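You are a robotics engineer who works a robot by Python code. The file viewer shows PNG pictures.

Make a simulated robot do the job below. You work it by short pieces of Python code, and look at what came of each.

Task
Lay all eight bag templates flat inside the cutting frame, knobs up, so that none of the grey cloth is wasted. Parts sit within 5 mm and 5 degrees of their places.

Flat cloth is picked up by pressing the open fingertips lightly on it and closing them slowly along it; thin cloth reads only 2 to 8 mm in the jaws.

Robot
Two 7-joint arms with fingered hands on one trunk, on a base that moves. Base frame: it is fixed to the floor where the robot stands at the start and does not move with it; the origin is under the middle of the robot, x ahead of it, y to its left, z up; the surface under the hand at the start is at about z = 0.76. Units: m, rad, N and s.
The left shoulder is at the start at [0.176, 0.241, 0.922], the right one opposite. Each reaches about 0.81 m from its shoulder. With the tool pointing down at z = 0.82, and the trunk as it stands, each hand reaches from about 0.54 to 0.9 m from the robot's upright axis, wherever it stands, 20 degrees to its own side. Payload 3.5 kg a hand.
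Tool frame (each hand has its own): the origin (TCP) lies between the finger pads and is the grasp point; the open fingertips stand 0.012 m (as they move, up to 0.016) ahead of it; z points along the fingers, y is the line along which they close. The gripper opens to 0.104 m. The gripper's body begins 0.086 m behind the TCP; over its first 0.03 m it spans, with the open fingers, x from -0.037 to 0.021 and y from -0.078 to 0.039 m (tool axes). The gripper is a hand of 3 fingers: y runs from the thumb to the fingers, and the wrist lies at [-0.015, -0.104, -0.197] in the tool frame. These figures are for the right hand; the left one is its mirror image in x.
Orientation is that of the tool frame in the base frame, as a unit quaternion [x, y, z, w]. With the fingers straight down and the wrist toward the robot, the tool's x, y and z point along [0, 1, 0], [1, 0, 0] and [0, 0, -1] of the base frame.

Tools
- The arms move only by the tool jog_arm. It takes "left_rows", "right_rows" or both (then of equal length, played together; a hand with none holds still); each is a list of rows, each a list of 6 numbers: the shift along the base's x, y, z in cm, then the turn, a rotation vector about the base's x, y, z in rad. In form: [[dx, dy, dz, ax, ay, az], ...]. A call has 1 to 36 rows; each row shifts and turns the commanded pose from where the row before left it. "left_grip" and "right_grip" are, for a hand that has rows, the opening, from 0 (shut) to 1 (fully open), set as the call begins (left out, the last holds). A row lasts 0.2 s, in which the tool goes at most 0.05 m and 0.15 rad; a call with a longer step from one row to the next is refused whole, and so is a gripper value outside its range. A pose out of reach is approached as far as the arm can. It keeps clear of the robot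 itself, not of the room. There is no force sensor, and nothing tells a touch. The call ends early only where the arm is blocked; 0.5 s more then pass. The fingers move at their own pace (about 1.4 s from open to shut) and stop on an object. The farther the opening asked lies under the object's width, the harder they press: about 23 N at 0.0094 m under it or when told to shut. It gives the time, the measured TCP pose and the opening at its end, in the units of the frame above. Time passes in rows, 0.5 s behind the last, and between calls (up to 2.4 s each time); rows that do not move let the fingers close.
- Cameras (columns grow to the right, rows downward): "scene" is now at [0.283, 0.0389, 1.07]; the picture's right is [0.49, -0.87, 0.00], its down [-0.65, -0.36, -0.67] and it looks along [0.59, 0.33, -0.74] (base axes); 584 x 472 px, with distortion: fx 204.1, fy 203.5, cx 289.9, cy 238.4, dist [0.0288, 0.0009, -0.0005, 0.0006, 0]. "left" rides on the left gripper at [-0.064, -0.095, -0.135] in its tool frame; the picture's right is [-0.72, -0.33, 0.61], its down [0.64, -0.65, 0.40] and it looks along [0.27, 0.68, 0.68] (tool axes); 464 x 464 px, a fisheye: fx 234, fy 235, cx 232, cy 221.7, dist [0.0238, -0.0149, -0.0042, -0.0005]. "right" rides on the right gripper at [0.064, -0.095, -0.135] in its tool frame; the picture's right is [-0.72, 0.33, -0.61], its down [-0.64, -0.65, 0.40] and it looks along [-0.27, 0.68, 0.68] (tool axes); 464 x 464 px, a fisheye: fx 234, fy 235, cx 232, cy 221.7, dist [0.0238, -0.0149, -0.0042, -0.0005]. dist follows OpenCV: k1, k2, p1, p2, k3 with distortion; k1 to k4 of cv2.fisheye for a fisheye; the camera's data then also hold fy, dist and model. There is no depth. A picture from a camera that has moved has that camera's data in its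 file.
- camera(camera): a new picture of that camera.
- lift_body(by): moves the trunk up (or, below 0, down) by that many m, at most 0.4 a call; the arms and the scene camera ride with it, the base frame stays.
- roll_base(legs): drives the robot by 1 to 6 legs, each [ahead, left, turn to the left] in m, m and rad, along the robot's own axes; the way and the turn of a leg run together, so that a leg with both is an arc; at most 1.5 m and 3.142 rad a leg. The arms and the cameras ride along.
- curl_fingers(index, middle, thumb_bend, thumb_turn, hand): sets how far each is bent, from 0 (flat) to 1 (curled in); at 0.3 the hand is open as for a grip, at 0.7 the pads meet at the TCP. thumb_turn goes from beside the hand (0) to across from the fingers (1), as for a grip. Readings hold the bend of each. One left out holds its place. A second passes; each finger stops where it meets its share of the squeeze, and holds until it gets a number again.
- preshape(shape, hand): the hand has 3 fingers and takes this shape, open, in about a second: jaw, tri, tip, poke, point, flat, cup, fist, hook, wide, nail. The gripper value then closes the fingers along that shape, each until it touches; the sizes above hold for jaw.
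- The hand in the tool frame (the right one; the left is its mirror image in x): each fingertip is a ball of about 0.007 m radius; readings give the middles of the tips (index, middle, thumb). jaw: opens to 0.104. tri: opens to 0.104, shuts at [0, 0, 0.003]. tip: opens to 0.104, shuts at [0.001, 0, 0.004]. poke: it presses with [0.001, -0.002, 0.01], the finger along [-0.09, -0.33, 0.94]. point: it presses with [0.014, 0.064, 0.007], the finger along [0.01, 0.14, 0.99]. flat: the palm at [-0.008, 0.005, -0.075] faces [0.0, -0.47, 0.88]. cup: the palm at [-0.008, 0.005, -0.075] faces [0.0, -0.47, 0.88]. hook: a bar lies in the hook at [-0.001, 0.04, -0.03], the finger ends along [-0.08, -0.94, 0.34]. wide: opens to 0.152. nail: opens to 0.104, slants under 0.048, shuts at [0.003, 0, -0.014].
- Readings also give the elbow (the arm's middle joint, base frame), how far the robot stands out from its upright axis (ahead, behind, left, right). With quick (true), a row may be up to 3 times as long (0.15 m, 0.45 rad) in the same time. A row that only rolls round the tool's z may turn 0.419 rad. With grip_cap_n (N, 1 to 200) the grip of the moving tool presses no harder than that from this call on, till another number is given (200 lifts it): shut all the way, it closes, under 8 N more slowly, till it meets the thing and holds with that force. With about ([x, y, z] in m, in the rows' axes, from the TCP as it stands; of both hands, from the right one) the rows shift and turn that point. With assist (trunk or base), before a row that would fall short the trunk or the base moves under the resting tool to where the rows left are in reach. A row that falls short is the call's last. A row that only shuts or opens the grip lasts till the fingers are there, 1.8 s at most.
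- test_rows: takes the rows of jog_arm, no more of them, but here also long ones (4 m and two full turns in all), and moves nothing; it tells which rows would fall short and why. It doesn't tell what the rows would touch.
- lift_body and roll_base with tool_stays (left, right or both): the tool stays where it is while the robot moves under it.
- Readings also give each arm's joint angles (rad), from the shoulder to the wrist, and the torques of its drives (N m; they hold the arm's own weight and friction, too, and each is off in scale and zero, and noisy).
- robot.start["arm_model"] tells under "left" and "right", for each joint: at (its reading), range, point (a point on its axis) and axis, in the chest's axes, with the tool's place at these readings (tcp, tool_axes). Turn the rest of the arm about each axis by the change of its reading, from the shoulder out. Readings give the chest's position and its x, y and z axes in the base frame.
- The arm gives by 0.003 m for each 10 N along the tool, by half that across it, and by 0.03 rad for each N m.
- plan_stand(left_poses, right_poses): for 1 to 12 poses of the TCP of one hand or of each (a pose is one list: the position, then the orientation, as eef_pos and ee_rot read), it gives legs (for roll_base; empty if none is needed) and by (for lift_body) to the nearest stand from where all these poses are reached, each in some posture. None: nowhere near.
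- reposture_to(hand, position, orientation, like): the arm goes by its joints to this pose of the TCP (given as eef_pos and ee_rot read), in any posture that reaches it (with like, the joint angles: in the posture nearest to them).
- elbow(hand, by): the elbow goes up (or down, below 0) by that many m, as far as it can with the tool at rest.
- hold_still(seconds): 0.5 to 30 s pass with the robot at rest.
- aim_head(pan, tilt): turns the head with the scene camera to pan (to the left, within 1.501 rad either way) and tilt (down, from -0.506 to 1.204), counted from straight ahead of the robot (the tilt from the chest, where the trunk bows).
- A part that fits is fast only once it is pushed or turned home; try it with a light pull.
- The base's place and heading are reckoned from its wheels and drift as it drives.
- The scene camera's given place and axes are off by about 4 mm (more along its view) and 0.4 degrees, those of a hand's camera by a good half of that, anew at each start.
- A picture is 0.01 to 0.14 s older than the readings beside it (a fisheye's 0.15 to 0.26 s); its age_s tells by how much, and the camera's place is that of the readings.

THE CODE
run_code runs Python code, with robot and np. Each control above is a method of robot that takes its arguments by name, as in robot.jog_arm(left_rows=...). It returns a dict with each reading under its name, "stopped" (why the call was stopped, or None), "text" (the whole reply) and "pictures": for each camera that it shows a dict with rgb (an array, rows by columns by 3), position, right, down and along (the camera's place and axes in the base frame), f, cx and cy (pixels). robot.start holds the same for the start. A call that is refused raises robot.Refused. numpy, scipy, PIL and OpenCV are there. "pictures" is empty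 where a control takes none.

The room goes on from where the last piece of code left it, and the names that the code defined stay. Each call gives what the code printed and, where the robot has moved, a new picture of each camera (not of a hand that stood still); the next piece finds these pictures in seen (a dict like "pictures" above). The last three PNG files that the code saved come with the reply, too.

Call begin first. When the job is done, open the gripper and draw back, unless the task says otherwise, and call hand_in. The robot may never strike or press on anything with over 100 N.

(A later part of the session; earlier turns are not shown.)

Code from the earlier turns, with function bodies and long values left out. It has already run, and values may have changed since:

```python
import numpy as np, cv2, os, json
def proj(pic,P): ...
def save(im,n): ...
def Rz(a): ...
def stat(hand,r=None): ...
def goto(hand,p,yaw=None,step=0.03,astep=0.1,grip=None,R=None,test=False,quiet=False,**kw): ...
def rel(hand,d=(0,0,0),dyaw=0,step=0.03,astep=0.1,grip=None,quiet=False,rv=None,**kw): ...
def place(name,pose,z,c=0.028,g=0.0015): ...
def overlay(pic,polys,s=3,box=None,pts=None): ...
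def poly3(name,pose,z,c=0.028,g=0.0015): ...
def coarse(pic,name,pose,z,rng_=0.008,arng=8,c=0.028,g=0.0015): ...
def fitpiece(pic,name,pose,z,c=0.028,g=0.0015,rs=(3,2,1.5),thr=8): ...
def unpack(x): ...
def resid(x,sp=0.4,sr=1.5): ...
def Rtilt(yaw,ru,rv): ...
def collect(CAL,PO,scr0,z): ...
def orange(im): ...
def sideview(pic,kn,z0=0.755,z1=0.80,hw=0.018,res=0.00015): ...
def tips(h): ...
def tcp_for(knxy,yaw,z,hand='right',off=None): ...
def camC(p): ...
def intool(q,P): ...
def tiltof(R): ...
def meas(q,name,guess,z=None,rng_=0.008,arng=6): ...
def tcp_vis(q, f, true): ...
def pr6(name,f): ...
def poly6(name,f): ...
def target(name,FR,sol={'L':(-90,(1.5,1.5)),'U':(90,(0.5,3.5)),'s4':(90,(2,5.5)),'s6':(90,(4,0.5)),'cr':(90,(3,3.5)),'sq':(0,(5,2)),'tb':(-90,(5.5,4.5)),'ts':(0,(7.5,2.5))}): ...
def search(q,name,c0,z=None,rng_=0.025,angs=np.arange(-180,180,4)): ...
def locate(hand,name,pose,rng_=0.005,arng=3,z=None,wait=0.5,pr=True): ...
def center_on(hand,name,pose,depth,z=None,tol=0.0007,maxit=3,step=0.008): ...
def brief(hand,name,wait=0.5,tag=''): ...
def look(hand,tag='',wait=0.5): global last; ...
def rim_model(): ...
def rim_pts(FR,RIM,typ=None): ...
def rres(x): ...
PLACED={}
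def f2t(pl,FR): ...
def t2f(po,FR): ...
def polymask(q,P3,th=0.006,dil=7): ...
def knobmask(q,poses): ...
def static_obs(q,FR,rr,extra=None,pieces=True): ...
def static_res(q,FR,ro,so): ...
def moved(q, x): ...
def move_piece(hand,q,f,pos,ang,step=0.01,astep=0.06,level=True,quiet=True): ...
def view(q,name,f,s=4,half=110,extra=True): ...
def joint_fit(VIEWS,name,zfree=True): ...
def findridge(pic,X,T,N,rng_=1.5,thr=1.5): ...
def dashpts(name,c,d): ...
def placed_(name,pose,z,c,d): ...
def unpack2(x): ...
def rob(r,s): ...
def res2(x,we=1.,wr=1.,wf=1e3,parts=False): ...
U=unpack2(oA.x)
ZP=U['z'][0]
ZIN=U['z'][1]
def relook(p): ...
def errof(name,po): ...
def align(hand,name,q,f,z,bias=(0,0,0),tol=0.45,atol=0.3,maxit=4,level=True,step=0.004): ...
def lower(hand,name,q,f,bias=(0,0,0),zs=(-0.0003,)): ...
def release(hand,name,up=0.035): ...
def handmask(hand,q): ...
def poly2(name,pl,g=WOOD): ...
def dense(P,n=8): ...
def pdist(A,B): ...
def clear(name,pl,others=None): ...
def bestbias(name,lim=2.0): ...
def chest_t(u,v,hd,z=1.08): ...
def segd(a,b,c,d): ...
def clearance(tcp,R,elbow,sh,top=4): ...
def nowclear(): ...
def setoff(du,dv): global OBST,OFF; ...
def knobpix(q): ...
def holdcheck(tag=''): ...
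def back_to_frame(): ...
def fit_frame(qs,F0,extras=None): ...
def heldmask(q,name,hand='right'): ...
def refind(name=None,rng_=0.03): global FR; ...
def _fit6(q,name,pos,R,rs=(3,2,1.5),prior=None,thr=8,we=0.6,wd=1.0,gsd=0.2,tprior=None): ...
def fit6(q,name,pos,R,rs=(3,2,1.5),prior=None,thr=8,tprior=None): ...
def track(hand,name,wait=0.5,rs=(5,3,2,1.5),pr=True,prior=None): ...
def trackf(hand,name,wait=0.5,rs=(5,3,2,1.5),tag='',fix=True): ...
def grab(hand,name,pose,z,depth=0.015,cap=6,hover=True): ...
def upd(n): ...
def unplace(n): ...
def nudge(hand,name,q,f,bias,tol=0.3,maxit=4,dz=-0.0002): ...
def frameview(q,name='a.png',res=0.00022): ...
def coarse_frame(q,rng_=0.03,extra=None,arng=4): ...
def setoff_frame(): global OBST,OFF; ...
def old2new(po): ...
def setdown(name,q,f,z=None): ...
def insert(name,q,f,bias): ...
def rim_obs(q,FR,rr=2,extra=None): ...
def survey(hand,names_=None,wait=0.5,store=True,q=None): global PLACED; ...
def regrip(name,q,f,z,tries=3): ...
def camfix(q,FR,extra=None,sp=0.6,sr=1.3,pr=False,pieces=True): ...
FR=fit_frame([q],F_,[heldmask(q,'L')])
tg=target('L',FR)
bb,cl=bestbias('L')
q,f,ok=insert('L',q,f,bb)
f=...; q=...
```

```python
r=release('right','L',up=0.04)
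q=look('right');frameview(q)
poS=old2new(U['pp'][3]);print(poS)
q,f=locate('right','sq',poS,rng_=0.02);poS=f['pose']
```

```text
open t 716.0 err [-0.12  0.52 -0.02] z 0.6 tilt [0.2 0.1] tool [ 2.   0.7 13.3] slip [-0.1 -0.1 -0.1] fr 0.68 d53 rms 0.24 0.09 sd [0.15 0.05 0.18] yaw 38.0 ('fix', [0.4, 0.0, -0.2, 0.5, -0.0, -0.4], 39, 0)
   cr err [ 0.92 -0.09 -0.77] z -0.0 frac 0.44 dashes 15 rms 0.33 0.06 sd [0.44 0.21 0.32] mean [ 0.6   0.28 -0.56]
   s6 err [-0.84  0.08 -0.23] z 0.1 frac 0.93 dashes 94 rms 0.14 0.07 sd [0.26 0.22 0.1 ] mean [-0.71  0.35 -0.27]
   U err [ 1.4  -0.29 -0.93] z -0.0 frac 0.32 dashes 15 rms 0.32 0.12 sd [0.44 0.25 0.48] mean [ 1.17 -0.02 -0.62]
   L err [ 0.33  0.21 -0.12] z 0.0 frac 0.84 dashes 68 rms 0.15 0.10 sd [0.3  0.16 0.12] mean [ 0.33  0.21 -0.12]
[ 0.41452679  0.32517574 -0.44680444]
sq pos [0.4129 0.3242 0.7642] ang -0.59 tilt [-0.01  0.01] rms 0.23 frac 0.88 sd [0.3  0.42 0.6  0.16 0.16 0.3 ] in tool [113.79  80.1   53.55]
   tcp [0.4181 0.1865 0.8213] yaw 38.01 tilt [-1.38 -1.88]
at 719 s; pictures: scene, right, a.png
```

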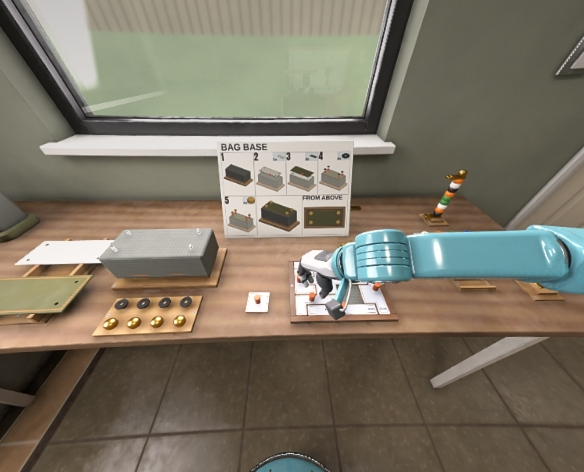

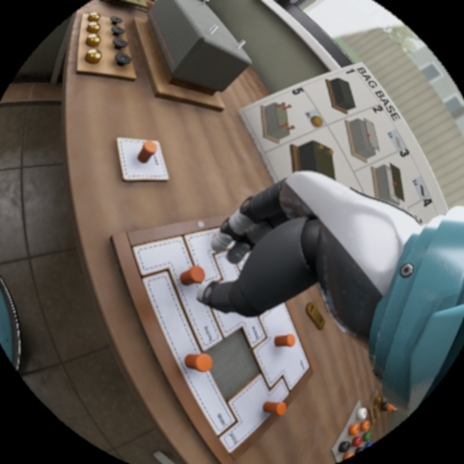

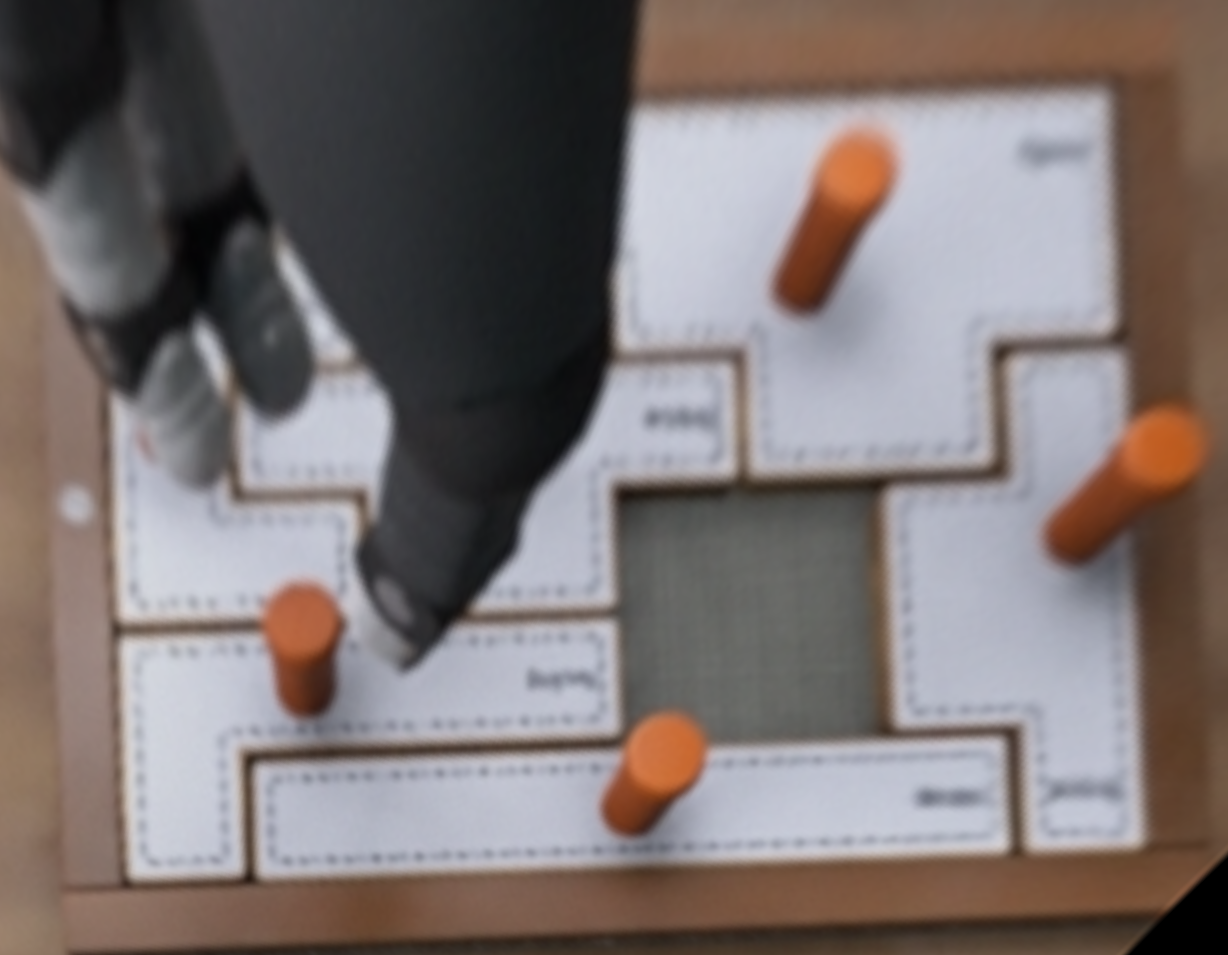

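```python
goto('right',(0.418,0.25,0.835),15,step=0.02,quiet=True)
goto('right',(poS[0],poS[1],0.822),0,step=0.02);nowclear()
q,f=grab('right','sq',poS,ZP);nowclear()
rel('right',(0,0,0.006),step=0.002,quiet=True)
for j in range(4): q,f=brief('right','sq',1.0,'up')
tg=target('sq',FR);print(tg)
bb,cl=bestbias('sq');print(bb,cl)
```

```text
right t 721.7 uvz [0.4131 0.3233 0.8222] yaw 0.12 tilt [0.28 0.2 ] w 0.0243 elbow [0.344 0.029 1.024] q [1.644, 0.01, -1.606, 1.787, -2.384, 1.698, -1.395] stopped None
  clear [(0.119, 'fing', 'bagF'), (0.119, 'fing', 'bagR'), (0.127, 'palm', 'bagF'), (0.127, 'palm', 'bagR')]
sq pos [0.4131 0.3243 0.7652] ang -0.36 tilt [-0.   -0.03] rms 0.16 frac 0.84 sd [0.15 0.09 0.32 0.16 0.15 0.16] in tool [ 1.3   0.2  57.55]
   tcp [0.413  0.3227 0.8227] yaw 0.26 tilt [0.32 0.09]
sq pos [0.4147 0.3247 0.765 ] ang -0.27 tilt [ 0.08 -0.11] rms 0.14 frac 0.83 sd [0.15 0.09 0.29 0.15 0.15 0.15] in tool [ 0.99 -2.   29.66]
   tcp [0.4168 0.3236 0.7947] yaw 0.37 tilt [0.29 0.07]
sq pos [0.4147 0.3247 0.765 ] ang -0.29 tilt [ 0.08 -0.09] rms 0.15 frac 0.83 sd [0.15 0.09 0.29 0.15 0.14 0.15] in tool [ 0.98 -2.02 29.7 ]
   tcp [0.4168 0.3236 0.7947] yaw 0.37 tilt [0.3  0.07]
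sq pos [0.4143 0.3259 0.7648] ang -0.31 tilt [ 0.02 -0.03] rms 0.26 frac 0.45 sd [0.28 0.14 0.51 0.16 0.16 0.21] in tool [-0.56  1.27 15.26]
   tcp [0.4131 0.3263 0.78  ] yaw 0.36 tilt [0.31 0.07]
sq pos [0.4141 0.3246 0.7649] ang -0.38 tilt [ 0.02 -0.05] rms 0.24 frac 0.50 sd [0.26 0.12 0.46 0.16 0.16 0.2 ] in tool [ 1.04 -0.53 14.71]
   tcp [0.4147 0.3234 0.7796] yaw 0.38 tilt [0.39 0.03]
sq pos [0.4121 0.3244 0.7647] ang -0.40 tilt [ 0.01 -0.03] rms 0.24 frac 0.52 sd [0.25 0.12 0.45 0.16 0.16 0.21] in tool [ 0.09 -0.6  15.76]
   tcp [0.4127 0.3243 0.7805] yaw 0.35 tilt [0.28 0.03]
closed t 731.1 pos [0.4139 0.3224 0.7652] ang -1.67 tilt [0.3 1.4] tool [-1.9  1.2 15.2] slip [1.4 0.3 1.3] fr 0.61 rms 0.25 w 0.0044 [[8.8, 7.2], [-8.3, 12.3], [-1.1, -10.4]]
  clear [(0.118, 'fing', 'bagF'), (0.118, 'fing', 'bagR'), (0.118, 'palm', 'bagF'), (0.118, 'palm', 'bagR')]
up t 733.1 pos [0.414  0.3217 0.7707] ang -1.40 tilt [0.2 1.6] tool [-2.   1.2 15.2] slip [ 0.2 -0.2 -0.2] fr 0.61 rms 0.24 w 0.0044 [[8.8, 7.2], [-8.3, 12.3], [-1.1, -10.4]]
up t 734.1 pos [0.4139 0.3218 0.7707] ang -1.40 tilt [0.2 1.6] tool [-2.   1.2 15.2] slip [-0.  0.  0.] fr 0.61 rms 0.24 w 0.0044 [[8.8, 7.2], [-8.3, 12.3], [-1.1, -10.4]]
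up t 735.1 pos [0.4139 0.3218 0.7707] ang -1.41 tilt [0.2 1.6] tool [-2.   1.2 15.2] slip [ 0. -0.  0.] fr 0.61 rms 0.23 w 0.0044 [[8.8, 7.2], [-8.3, 12.3], [-1.1, -10.4]]
up t 736.1 pos [0.4139 0.3217 0.7707] ang -1.41 tilt [0.2 1.6] tool [-2.   1.2 15.2] slip [-0.  0.  0.] fr 0.61 rms 0.23 w 0.0044 [[8.8, 7.2], [-8.3, 12.3], [-1.1, -10.4]]
[0.43781856 0.0913817  2.29195275]
[-0.5  -0.25  0.  ] {'cr': 2.36, 'tb': 2.49, 's6': 2.02, 'ts': 2.4, 'L': 2.24}
at 736 s; pictures: scene, right
```

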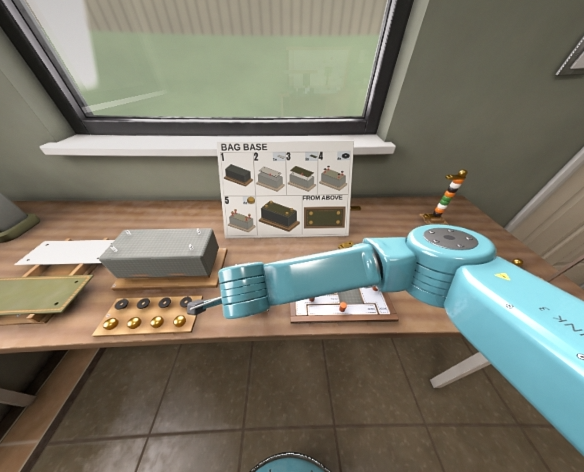

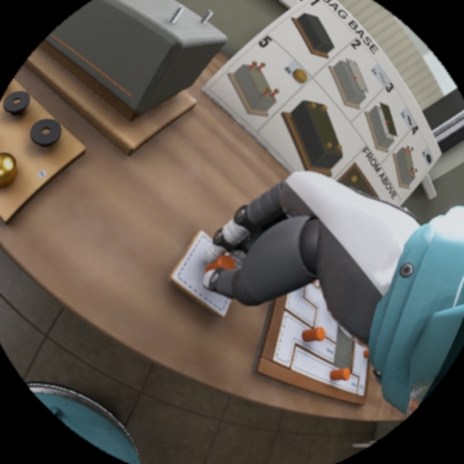

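```python
q,f=regrip('sq',q,f,ZP)
for j in range(2): q,f=brief('right','sq',1.2,'wait')
```

```text
sq pos [0.414  0.3215 0.7645] ang -2.09 tilt [ 0.01 -0.01] rms 0.32 frac 0.42 sd [0.34 0.18 0.65 0.17 0.17 0.22] in tool [-2.75  1.93 16.35]
   tcp [0.4121 0.3242 0.7809] yaw 0.31 tilt [0.32 0.05]
sq pos [0.414  0.3211 0.765 ] ang -2.21 tilt [ 0.02 -0.05] rms 0.29 frac 0.47 sd [0.28 0.14 0.53 0.16 0.16 0.21] in tool [-0.16  0.14 14.44]
   tcp [0.4139 0.3211 0.7794] yaw 0.34 tilt [0.35 0.02]
closed t 743.5 pos [0.4161 0.3218 0.7656] ang -5.39 tilt [0.6 0.2] tool [ 0.6  2.3 13.8] slip [0.2 0.6 3.2] fr 0.61 rms 0.23 w 0.0053 [[7.4, 11.9], [-9.0, 9.8], [0.5, -9.3]]
up t 745.4 pos [0.4162 0.3231 0.772 ] ang -0.28 tilt [0.5 1.6] tool [ 1.   2.5 13.6] slip [ 1.4 -0.1 -5.1] fr 0.59 rms 0.21 w 0.0047 [[9.6, 12.6], [-9.0, 9.8], [-0.4, -9.6]]
up t 746.4 pos [0.416  0.3232 0.7719] ang -0.88 tilt [-0.5  1.3] tool [ 1.   2.3 13.8] slip [-0.3 -1.   0.6] fr 0.59 rms 0.23 w 0.0028 [[10.3, 12.2], [-8.6, 9.4], [-0.4, -9.6]]
wait t 747.6 pos [0.416  0.3232 0.7718] ang -0.91 tilt [-0.5  1.4] tool [ 1.   2.4 13.9] slip [0.1 0.  0. ] fr 0.59 rms 0.22 w 0.0028 [[8.8, 12.5], [-8.6, 9.4], [-0.4, -9.6]]
wait t 748.8 pos [0.416  0.3231 0.7717] ang -1.31 tilt [0.4 1.3] tool [ 1.   2.4 14. ] slip [-0.1  0.9  0.4] fr 0.59 rms 0.20 w 0.0028 [[8.8, 12.5], [-8.6, 9.4], [-0.4, -9.6]]
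at 749 s; pictures: scene
```

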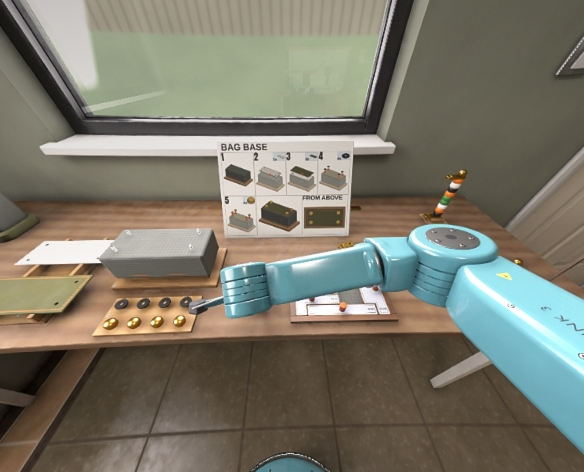

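```python
move_piece('right',q,f,[0.42,0.31,0.803],f['ang'],step=0.008,level=False)
q,f=brief('right','sq',0.5,'up')
if abs(f['pt'][0]-0.0004)<0.002:
    move_piece('right',q,f,[tg[0],tg[1],0.803],tg[2],step=0.015,level=False)
    q,f=brief('right','sq',0.5,'over');stat('right')
    q=refind('sq',0.006);setoff_frame()
    q,f=trackf('right','sq')
    q,f=align('right','sq',q,f,ZIN+0.012,bias=bb,maxit=1)
    q,f=align('right','sq',q,f,ZIN+0.0075,bias=bb)
    frameview(q)
```

```text
up t 750.6 pos [0.4218 0.3098 0.8036] ang -1.39 tilt [0.3 1.2] tool [ 1.   2.4 14.1] slip [-0. -0.  0.] fr 0.59 rms 0.25 w 0.0028 [[8.8, 12.5], [-8.6, 9.4], [-0.4, -9.6]]
over t 754.6 pos [0.4369 0.0911 0.8023] ang 2.13 tilt [0.1 1.2] tool [ 0.9  2.4 14. ] slip [-0.1 -0.1 -0.1] fr 0.47 rms 0.33 w 0.0028 [[8.8, 12.5], [-8.6, 9.4], [-0.4, -9.6]]
right t 754.6 uvz [0.4333 0.0899 0.8171] yaw 3.84 tilt [0.34 0.11] w 0.0028 elbow [ 0.266 -0.203  1.041] q [1.672, 0.84, -1.655, 2.257, -2.414, 1.382, -1.674] stopped None
coarse 48.04875 [0.4648 0.1206 2.292 ]
frame [0.4642 0.12   2.1587] cam dz 0.06 rms 0.16 335
 t 755.6 err [-0.25  0.66 -0.31] z 33.3 tilt [1.8 1.6] tool [ 1.2  2.4 14.4] slip [0.3 1.7 0.3] fr 0.50 d28 rms 0.40 0.04 sd [0.27 0.12 0.42] yaw 3.7 ('fix', [-0.0, -0.0, 0.1, 0.2, -0.1, 0.0], 43, 1)
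al t 757.8 err [-0.88  0.46 -1.1 ] z 12.4 tilt [ 1.4 -0.4] tool [ 1.6  2.5 13.6] slip [-0.8  0.8  1.3] fr 0.52 d28 rms 0.37 0.05 sd [0.27 0.13 0.41] yaw 4.2 ('fix', [-0.7, -0.5, -0.2, 0.5, 0.3, -1.5], 43, 1)
al t 758.9 err [-1.07 -1.03  2.14] z 7.5 tilt [-0.   0.9] tool [ 1.2  2.3 13.8] slip [ 1.3  0.5 -2.5] fr 0.50 d29 rms 0.32 0.04 sd [0.27 0.14 0.39] yaw 5.0 ('fix', [-0.3, -0.5, 0.4, 0.2, -0.1, -1.3], 43, 1)
al t 760.0 err [-0.75 -0.36 -0.89] z 7.5 tilt [-2.  -0.9] tool [ 1.1  2.3 14. ] slip [-1.3 -2.1  1. ] fr 0.53 d28 rms 0.32 0.04 sd [0.27 0.14 0.4 ] yaw 2.9 ('fix', [0.9, -0.7, 0.1, 0.3, -0.9, -1.1], 43, 1)
al t 761.0 err [-0.15 -0.09  0.22] z 8.7 tilt [-0.1 -0.8] tool [ 1.1  2.3 13.9] slip [-0.2 -0.  -0.1] fr 0.45 d28 rms 0.21 0.04 sd [0.27 0.13 0.4 ] yaw 3.9 ('fix', [0.6, -0.2, -0.4, 0.8, -0.4, -1.7], 43, 1)
al t 762.0 err [-0.5  -0.32  0.22] z 6.6 tilt [0.1 0. ] tool [ 1.1  2.2 13.9] slip [0. 0. 0.] fr 0.50 d28 rms 0.29 0.04 sd [0.26 0.13 0.41] yaw 3.9 ('fix', [1.0, 0.2, 0.9, 0.7, -1.2, -1.4], 43, 1)
at 762 s; pictures: scene, right, a.png
```

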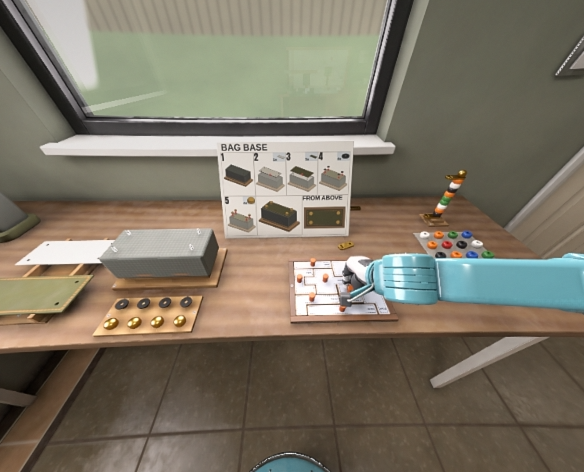

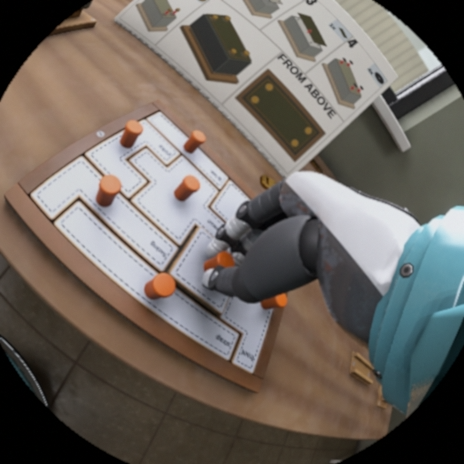

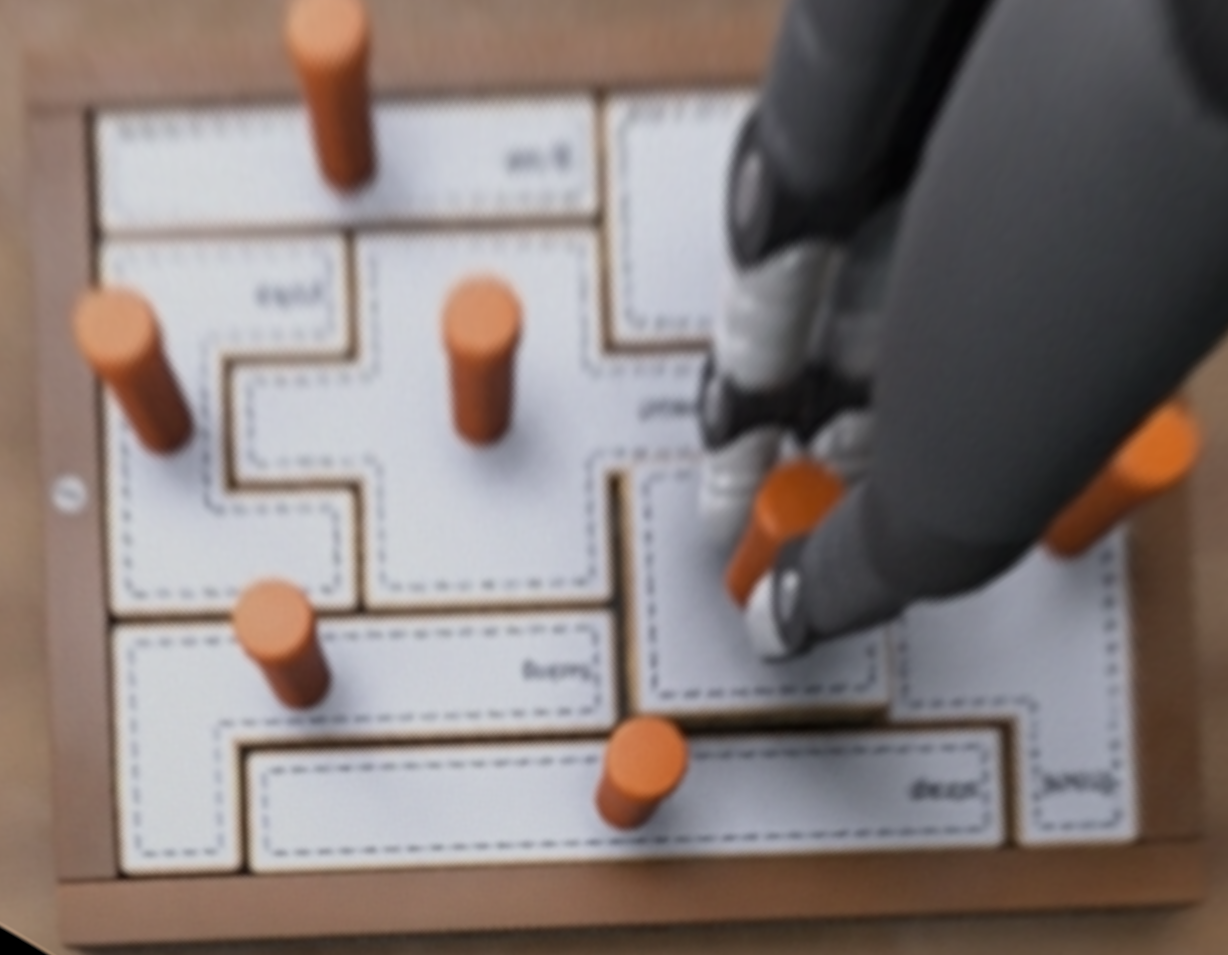

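```python
q,f=trackf('right','sq')
q,f,ok=insert('sq',q,f,bb)
if ok:
    q,f=lower('right','sq',q,f,bias=bb)
frameview(q)
```

```text
t 762.5 err [-0.52 -0.32  0.23] z 6.5 tilt [0.1 0.1] tool [ 1.1  2.3 14. ] slip [ 0.  0. -0.] fr 0.52 d28 rms 0.29 0.04 sd [0.26 0.13 0.41] yaw 3.9 ('fix', [1.0, 0.2, 0.9, 0.8, -1.2, -1.5], 43, 1)
down t 763.5 err [-0.47 -0.41 -0.27] z 5.7 tilt [ 0.  -0.1] tool [ 1.1  2.3 13.9] slip [-0.1 -0.  -0. ] fr 0.48 d28 rms 0.26 0.04 sd [0.26 0.13 0.4 ] yaw 3.4 ('fix', [1.1, 0.7, 0.3, 1.3, -1.0, -1.3], 43, 1)
down t 764.9 err [-0.46 -0.21  0.17] z 1.9 tilt [-0.1  0. ] tool [ 1.1  2.3 14. ] slip [ 0.1 -0.   0. ] fr 0.56 d29 rms 0.32 0.05 sd [0.26 0.13 0.39] yaw 3.9 ('fix', [0.7, 0.2, 1.0, 1.0, -1.1, -1.3], 43, 1)
entered
down t 766.2 err [ 0.26 -0.44 -0.08] z 0.0 tilt [-0.1 -0. ] tool [ 1.   2.2 13.9] slip [-0.2 -0.  -0.3] fr 0.55 d28 rms 0.19 0.04 sd [0.26 0.13 0.4 ] yaw 3.4 ('fix', [0.7, -0.5, 0.3, 0.5, -0.9, -1.3], 43, 1)
at 766 s; pictures: scene, right, a.png
```

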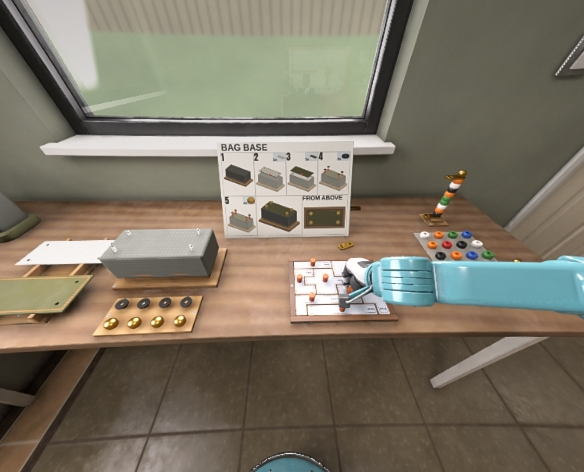

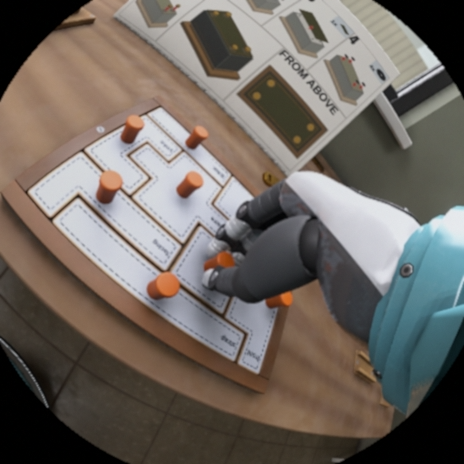

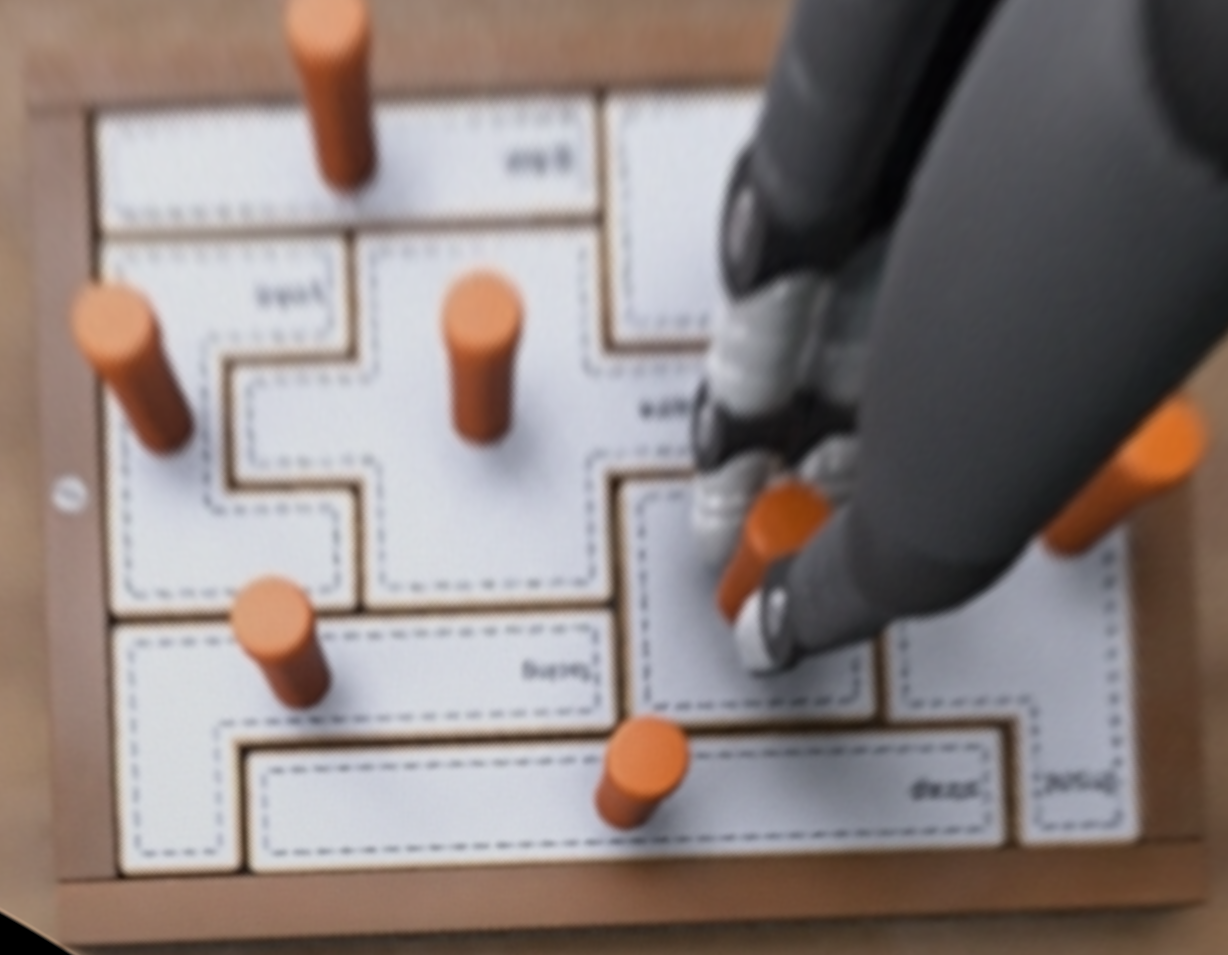

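```python
r=release('right','sq',up=0.05)
print('--- view 2')
goto('right',(0.54,0.04,0.84),5,step=0.02);nowclear()
survey('right');q=look('right');frameview(q,'a.png')
print('--- view 3')
goto('right',(0.52,-0.04,0.84),5,step=0.02);nowclear()
survey('right');q2=look('right');frameview(q2,'b.png')
```

```text
open t 768.5 err [ 0.26 -0.14  0.14] z -0.4 tilt [ 0.4 -0.1] tool [ 1.4  2.  13.9] slip [-0.1  0.5 -0.2] fr 0.36 d19 rms 0.16 0.04 sd [0.43 0.18 0.6 ] yaw 3.4 ('fix', [0.7, -0.5, 0.4, 0.5, -0.9, -1.4], 43, 1)
   cr err [ 0.73  0.46 -0.48] z -0.2 frac 1.00 dashes 57 rms 0.32 0.16 sd [0.34 0.16 0.12] mean [ 0.61  0.32 -0.55]
   tb err [ 0.42  0.24 -0.18] z -0.0 frac 0.47 dashes 16 rms 0.20 0.07 sd [0.48 0.22 0.19] mean [ 0.24  0.38 -0.17]
   s6 err [-0.74  0.33 -0.23] z 0.1 frac 0.94 dashes 99 rms 0.17 0.11 sd [0.19 0.19 0.09] mean [-0.72  0.34 -0.26]
   U err [ 1.05  0.01 -0.57] z -0.1 frac 0.85 dashes 39 rms 0.33 0.14 sd [0.34 0.22 0.17] mean [ 1.16 -0.02 -0.61]
   ts err [-1.07 -1.07 -0.05] z 0.0 frac 0.49 dashes 23 rms 0.20 0.11 sd [0.3  0.36 0.23] mean [-1.16 -0.9  -0.04]
   L err [ 0.41  0.38 -0.21] z -0.0 frac 0.93 dashes 75 rms 0.22 0.10 sd [0.23 0.18 0.11] mean [ 0.38  0.29 -0.17]
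   sq err [0.05 0.04 0.04] z -0.0 frac 0.80 dashes 39 rms 0.17 0.05 sd [0.27 0.2  0.18] mean [0.05 0.04 0.04]
--- view 2
right t 772.6 uvz [0.5382 0.0397 0.8418] yaw 4.82 tilt [ 0.07 -0.09] w 0.0277 elbow [ 0.266 -0.206  1.058] q [1.724, 0.852, -1.58, 1.862, -2.211, 1.157, -2.065] stopped None
  clear [(0.105, 'fing', 'boardR'), (0.152, 'palm', 'boardR'), (0.155, 'thumb', 'boardR'), (0.203, 'wrist', 'boardR')]
   cr err [ 0.47  0.28 -0.44] z 0.0 frac 1.00 dashes 90 rms 0.19 0.07 sd [0.17 0.19 0.09] mean [ 0.58  0.31 -0.53]
   tb err [ 0.17  0.5  -0.16] z -0.2 frac 0.93 dashes 94 rms 0.20 0.06 sd [0.2  0.16 0.1 ] mean [ 0.23  0.4  -0.17]
   s4 err [ 0.66 -0.44 -0.04] z -0.0 frac 0.89 dashes 54 rms 0.27 0.03 sd [0.24 0.26 0.11] mean [ 0.56 -0.48 -0.01]
   U err [ 1.17  0.09 -0.73] z -0.0 frac 0.65 dashes 43 rms 0.20 0.10 sd [0.18 0.29 0.15] mean [ 1.16 -0.01 -0.63]
   ts err [-1.   -0.77  0.07] z 0.0 frac 0.93 dashes 72 rms 0.15 0.11 sd [0.16 0.21 0.1 ] mean [-1.1  -0.87 -0.01]
   sq err [ 0.16 -0.15  0.13] z 0.2 frac 1.00 dashes 52 rms 0.14 0.13 sd [0.16 0.15 0.15] mean [ 0.14 -0.07  0.09]
--- view 3
right t 775.0 uvz [ 0.5208 -0.0397  0.8415] yaw 5.33 tilt [0.16 0.55] w 0.0277 elbow [ 0.213 -0.25   1.058] q [1.71, 1.089, -1.566, 1.915, -2.133, 1.056, -2.248] stopped None
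  clear [(0.145, 'fing', 'boardR'), (0.188, 'palm', 'boardR'), (0.192, 'thumb', 'boardR'), (0.236, 'wrist', 'boardR')]
   cr err [ 0.38  0.6  -0.34] z -0.0 frac 0.66 dashes 50 rms 0.25 0.07 sd [0.19 0.31 0.11] mean [ 0.54  0.33 -0.5 ]
   tb err [ 0.18  0.53 -0.21] z -0.4 frac 1.00 dashes 98 rms 0.22 0.10 sd [0.23 0.2  0.1 ] mean [ 0.22  0.41 -0.17]
   s4 err [ 0.82  0.16 -0.1 ] z -0.0 frac 0.87 dashes 15 rms 0.14 0.04 sd [0.28 0.51 0.2 ] mean [ 0.59 -0.46 -0.02]
   ts err [-0.97 -0.9   0.18] z 0.1 frac 1.00 dashes 76 rms 0.18 0.13 sd [0.17 0.15 0.09] mean [-1.07 -0.88  0.03]
   sq err [ 0.22 -0.17 -0.06] z 0.1 frac 0.75 dashes 39 rms 0.19 0.13 sd [0.16 0.22 0.18] mean [ 0.17 -0.1   0.05]
at 776 s; pictures: scene, right, a.png, b.png
```

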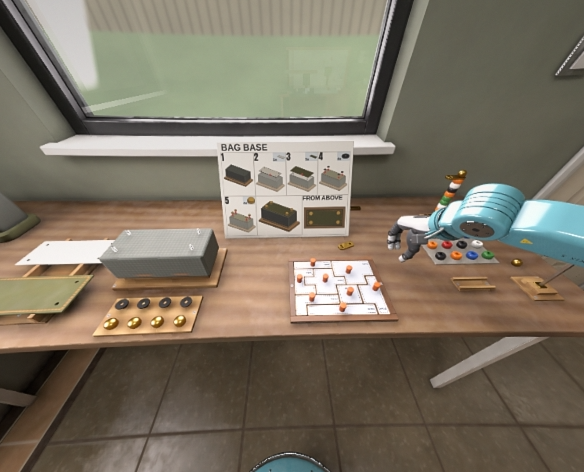

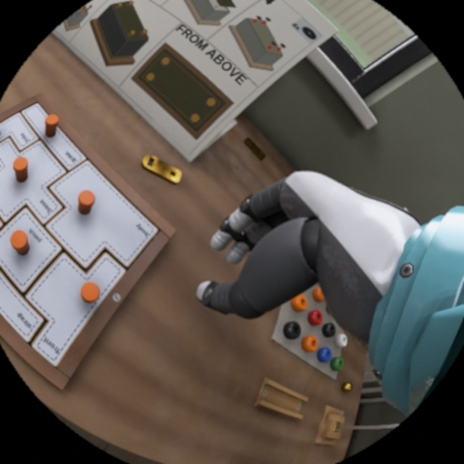

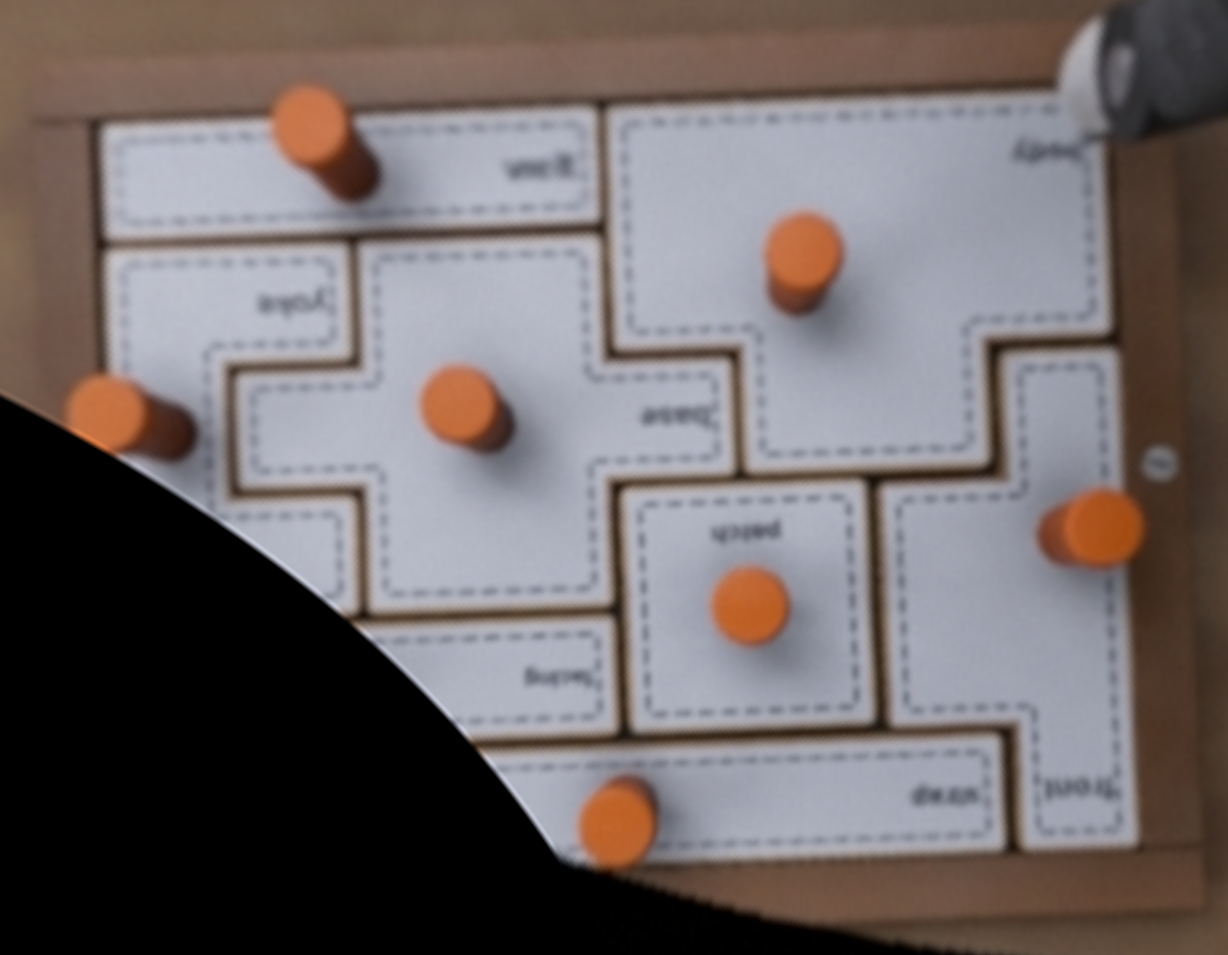

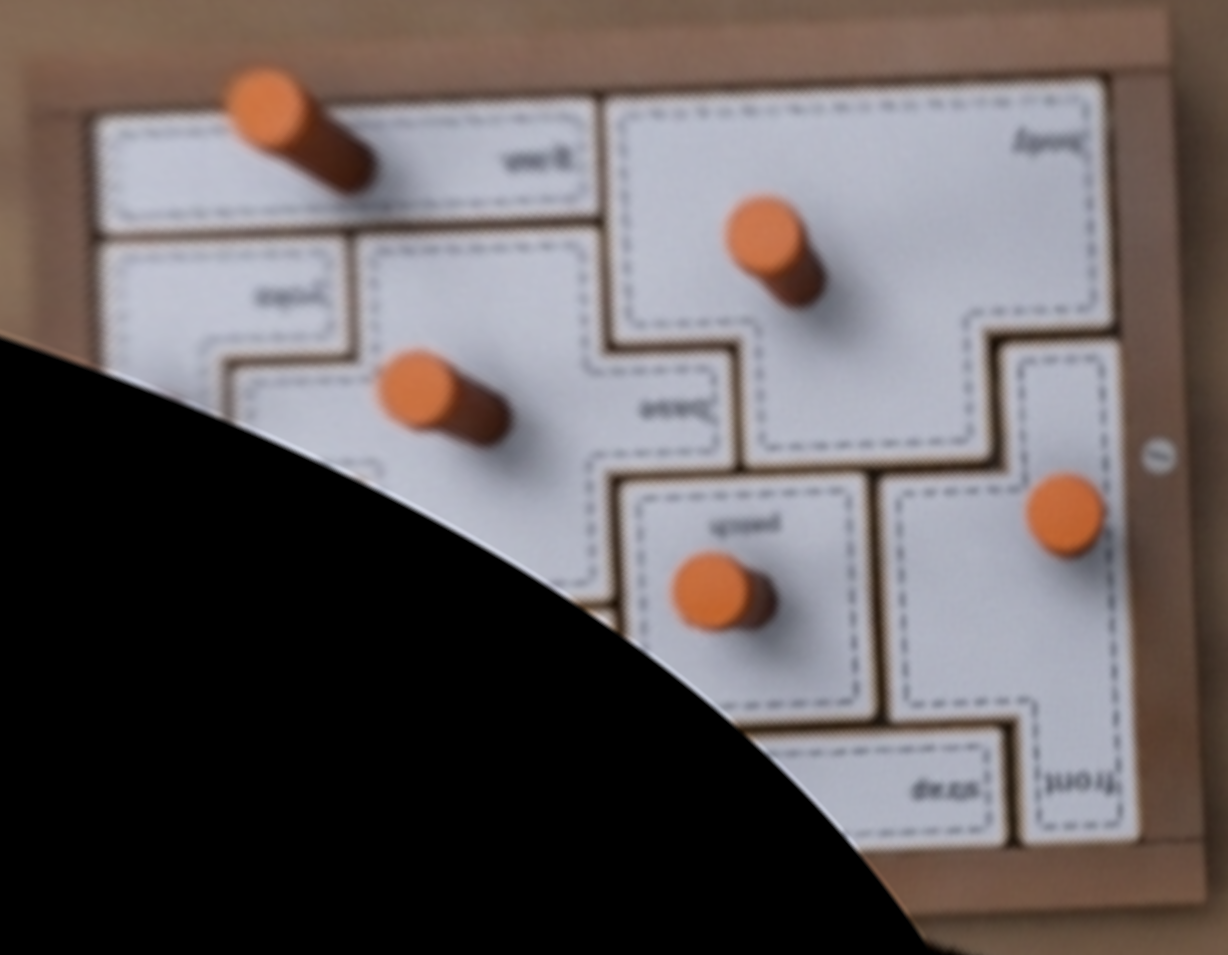

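```python
def freefit(q):
    for n in PLACED:
        po=f2t(PLACED[n],FR);c_=proj(q,np.r_[po[:2],ZIN])
        if np.hypot(c_[0]-232,c_[1]-222)>215:continue
        q2=dict(q);q2['mask']=q['mask']|knobmask(q,[f2t(v,FR) for k,v in PLACED.items() if k!=n])
        try:f=fit6(q2,n,[*po[:2],ZIN],Rz(np.radians(po[2])),rs=(2,1.5),prior=(0.005,5.0))
        except Exception as e_: print(n,'fail',e_);continue
        print('  ',n,'z %.1f'%((f['pos'][2]-ZIN)*1e3),'tilt',np.round(f['tilt'],1),'frac %.2f'%f['frac'],'sd',np.round(f['sd'],2))
goto('right',(0.47,0.06,0.85),15,step=0.02)
q=camfix(look('right'),FR);freefit(q);frameview(q,'a.png')
goto('right',(0.44,0.0,0.85),5,step=0.02)
q=camfix(look('right'),FR);freefit(q);frameview(q,'b.png')
save(cv2.resize(q['rgb'],None,fx=2,fy=2,interpolation=cv2.INTER_CUBIC),'c.png')
```

```text
right t 777.7 uvz [0.4716 0.0593 0.8474] yaw 14.73 tilt [-0.17 -0.15] w 0.0277 elbow [ 0.245 -0.228  1.059] q [1.731, 0.96, -1.592, 2.14, -2.225, 1.166, -2.073] stopped None
   cr z -1.3 tilt [ 0.2 -0.1] frac 1.00 sd [0.15 0.07 0.27 0.36 0.52 0.18]
   tb z -0.8 tilt [0.4 0.1] frac 0.57 sd [0.33 0.05 0.55 0.91 0.85 0.29]
   s6 z 0.6 tilt [-0.1 -4.2] frac 0.96 sd [0.05 0.27 0.26 0.99 2.56 0.12]
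   s4 z -1.6 tilt [-0.5  1.7] frac 0.90 sd [1.17 0.4  1.48 1.6  1.33 1.27]
   U z -2.6 tilt [ 0.6 -0.2] frac 0.87 sd [0.35 0.37 0.68 0.83 0.71 0.34]
   ts z -0.1 tilt [1.  0.1] frac 0.79 sd [0.14 0.1  0.27 0.6  0.74 0.28]
   L z 0.6 tilt [-1.  -0.8] frac 0.93 sd [0.09 0.13 0.34 0.6  0.6  0.19]
   sq z 0.7 tilt [0.5 0. ] frac 1.00 sd [0.12 0.05 0.35 1.22 0.67 0.29]
right t 779.4 uvz [0.4394 0.0015 0.8519] yaw 5.23 tilt [ 0.46 -0.23] w 0.0277 elbow [ 0.192 -0.266  1.063] q [1.716, 1.164, -1.573, 2.288, -2.257, 1.218, -1.972] stopped None
   cr z -3.0 tilt [ 0.2 -0.2] frac 1.00 sd [0.39 0.25 0.69 0.71 0.63 0.33]
   tb z -1.7 tilt [ 0.  -0.2] frac 1.00 sd [0.34 0.08 0.35 0.6  0.69 0.32]
   s6 z 0.4 tilt [-0.4 -2.1] frac 0.94 sd [0.21 0.15 0.84 1.05 1.92 0.25]
   s4 z -2.3 tilt [-0.3  1.9] frac 0.90 sd [1.67 0.89 1.9  1.45 1.29 1.28]
   U z -1.2 tilt [0.2 0.4] frac 0.82 sd [0.58 0.65 0.92 0.6  0.52 0.36]
   ts z -1.0 tilt [ 0.9 -0.1] frac 0.94 sd [0.17 0.05 0.28 0.96 0.64 0.15]
   L z 0.1 tilt [-0.5 -0.1] frac 0.76 sd [0.31 0.47 0.83 1.19 1.25 0.47]
   sq z 0.0 tilt [0.1 0.3] frac 1.00 sd [0.2  0.07 0.46 0.99 0.57 0.31]
at 780 s; pictures: scene, right, a.png, b.png, c.png
```

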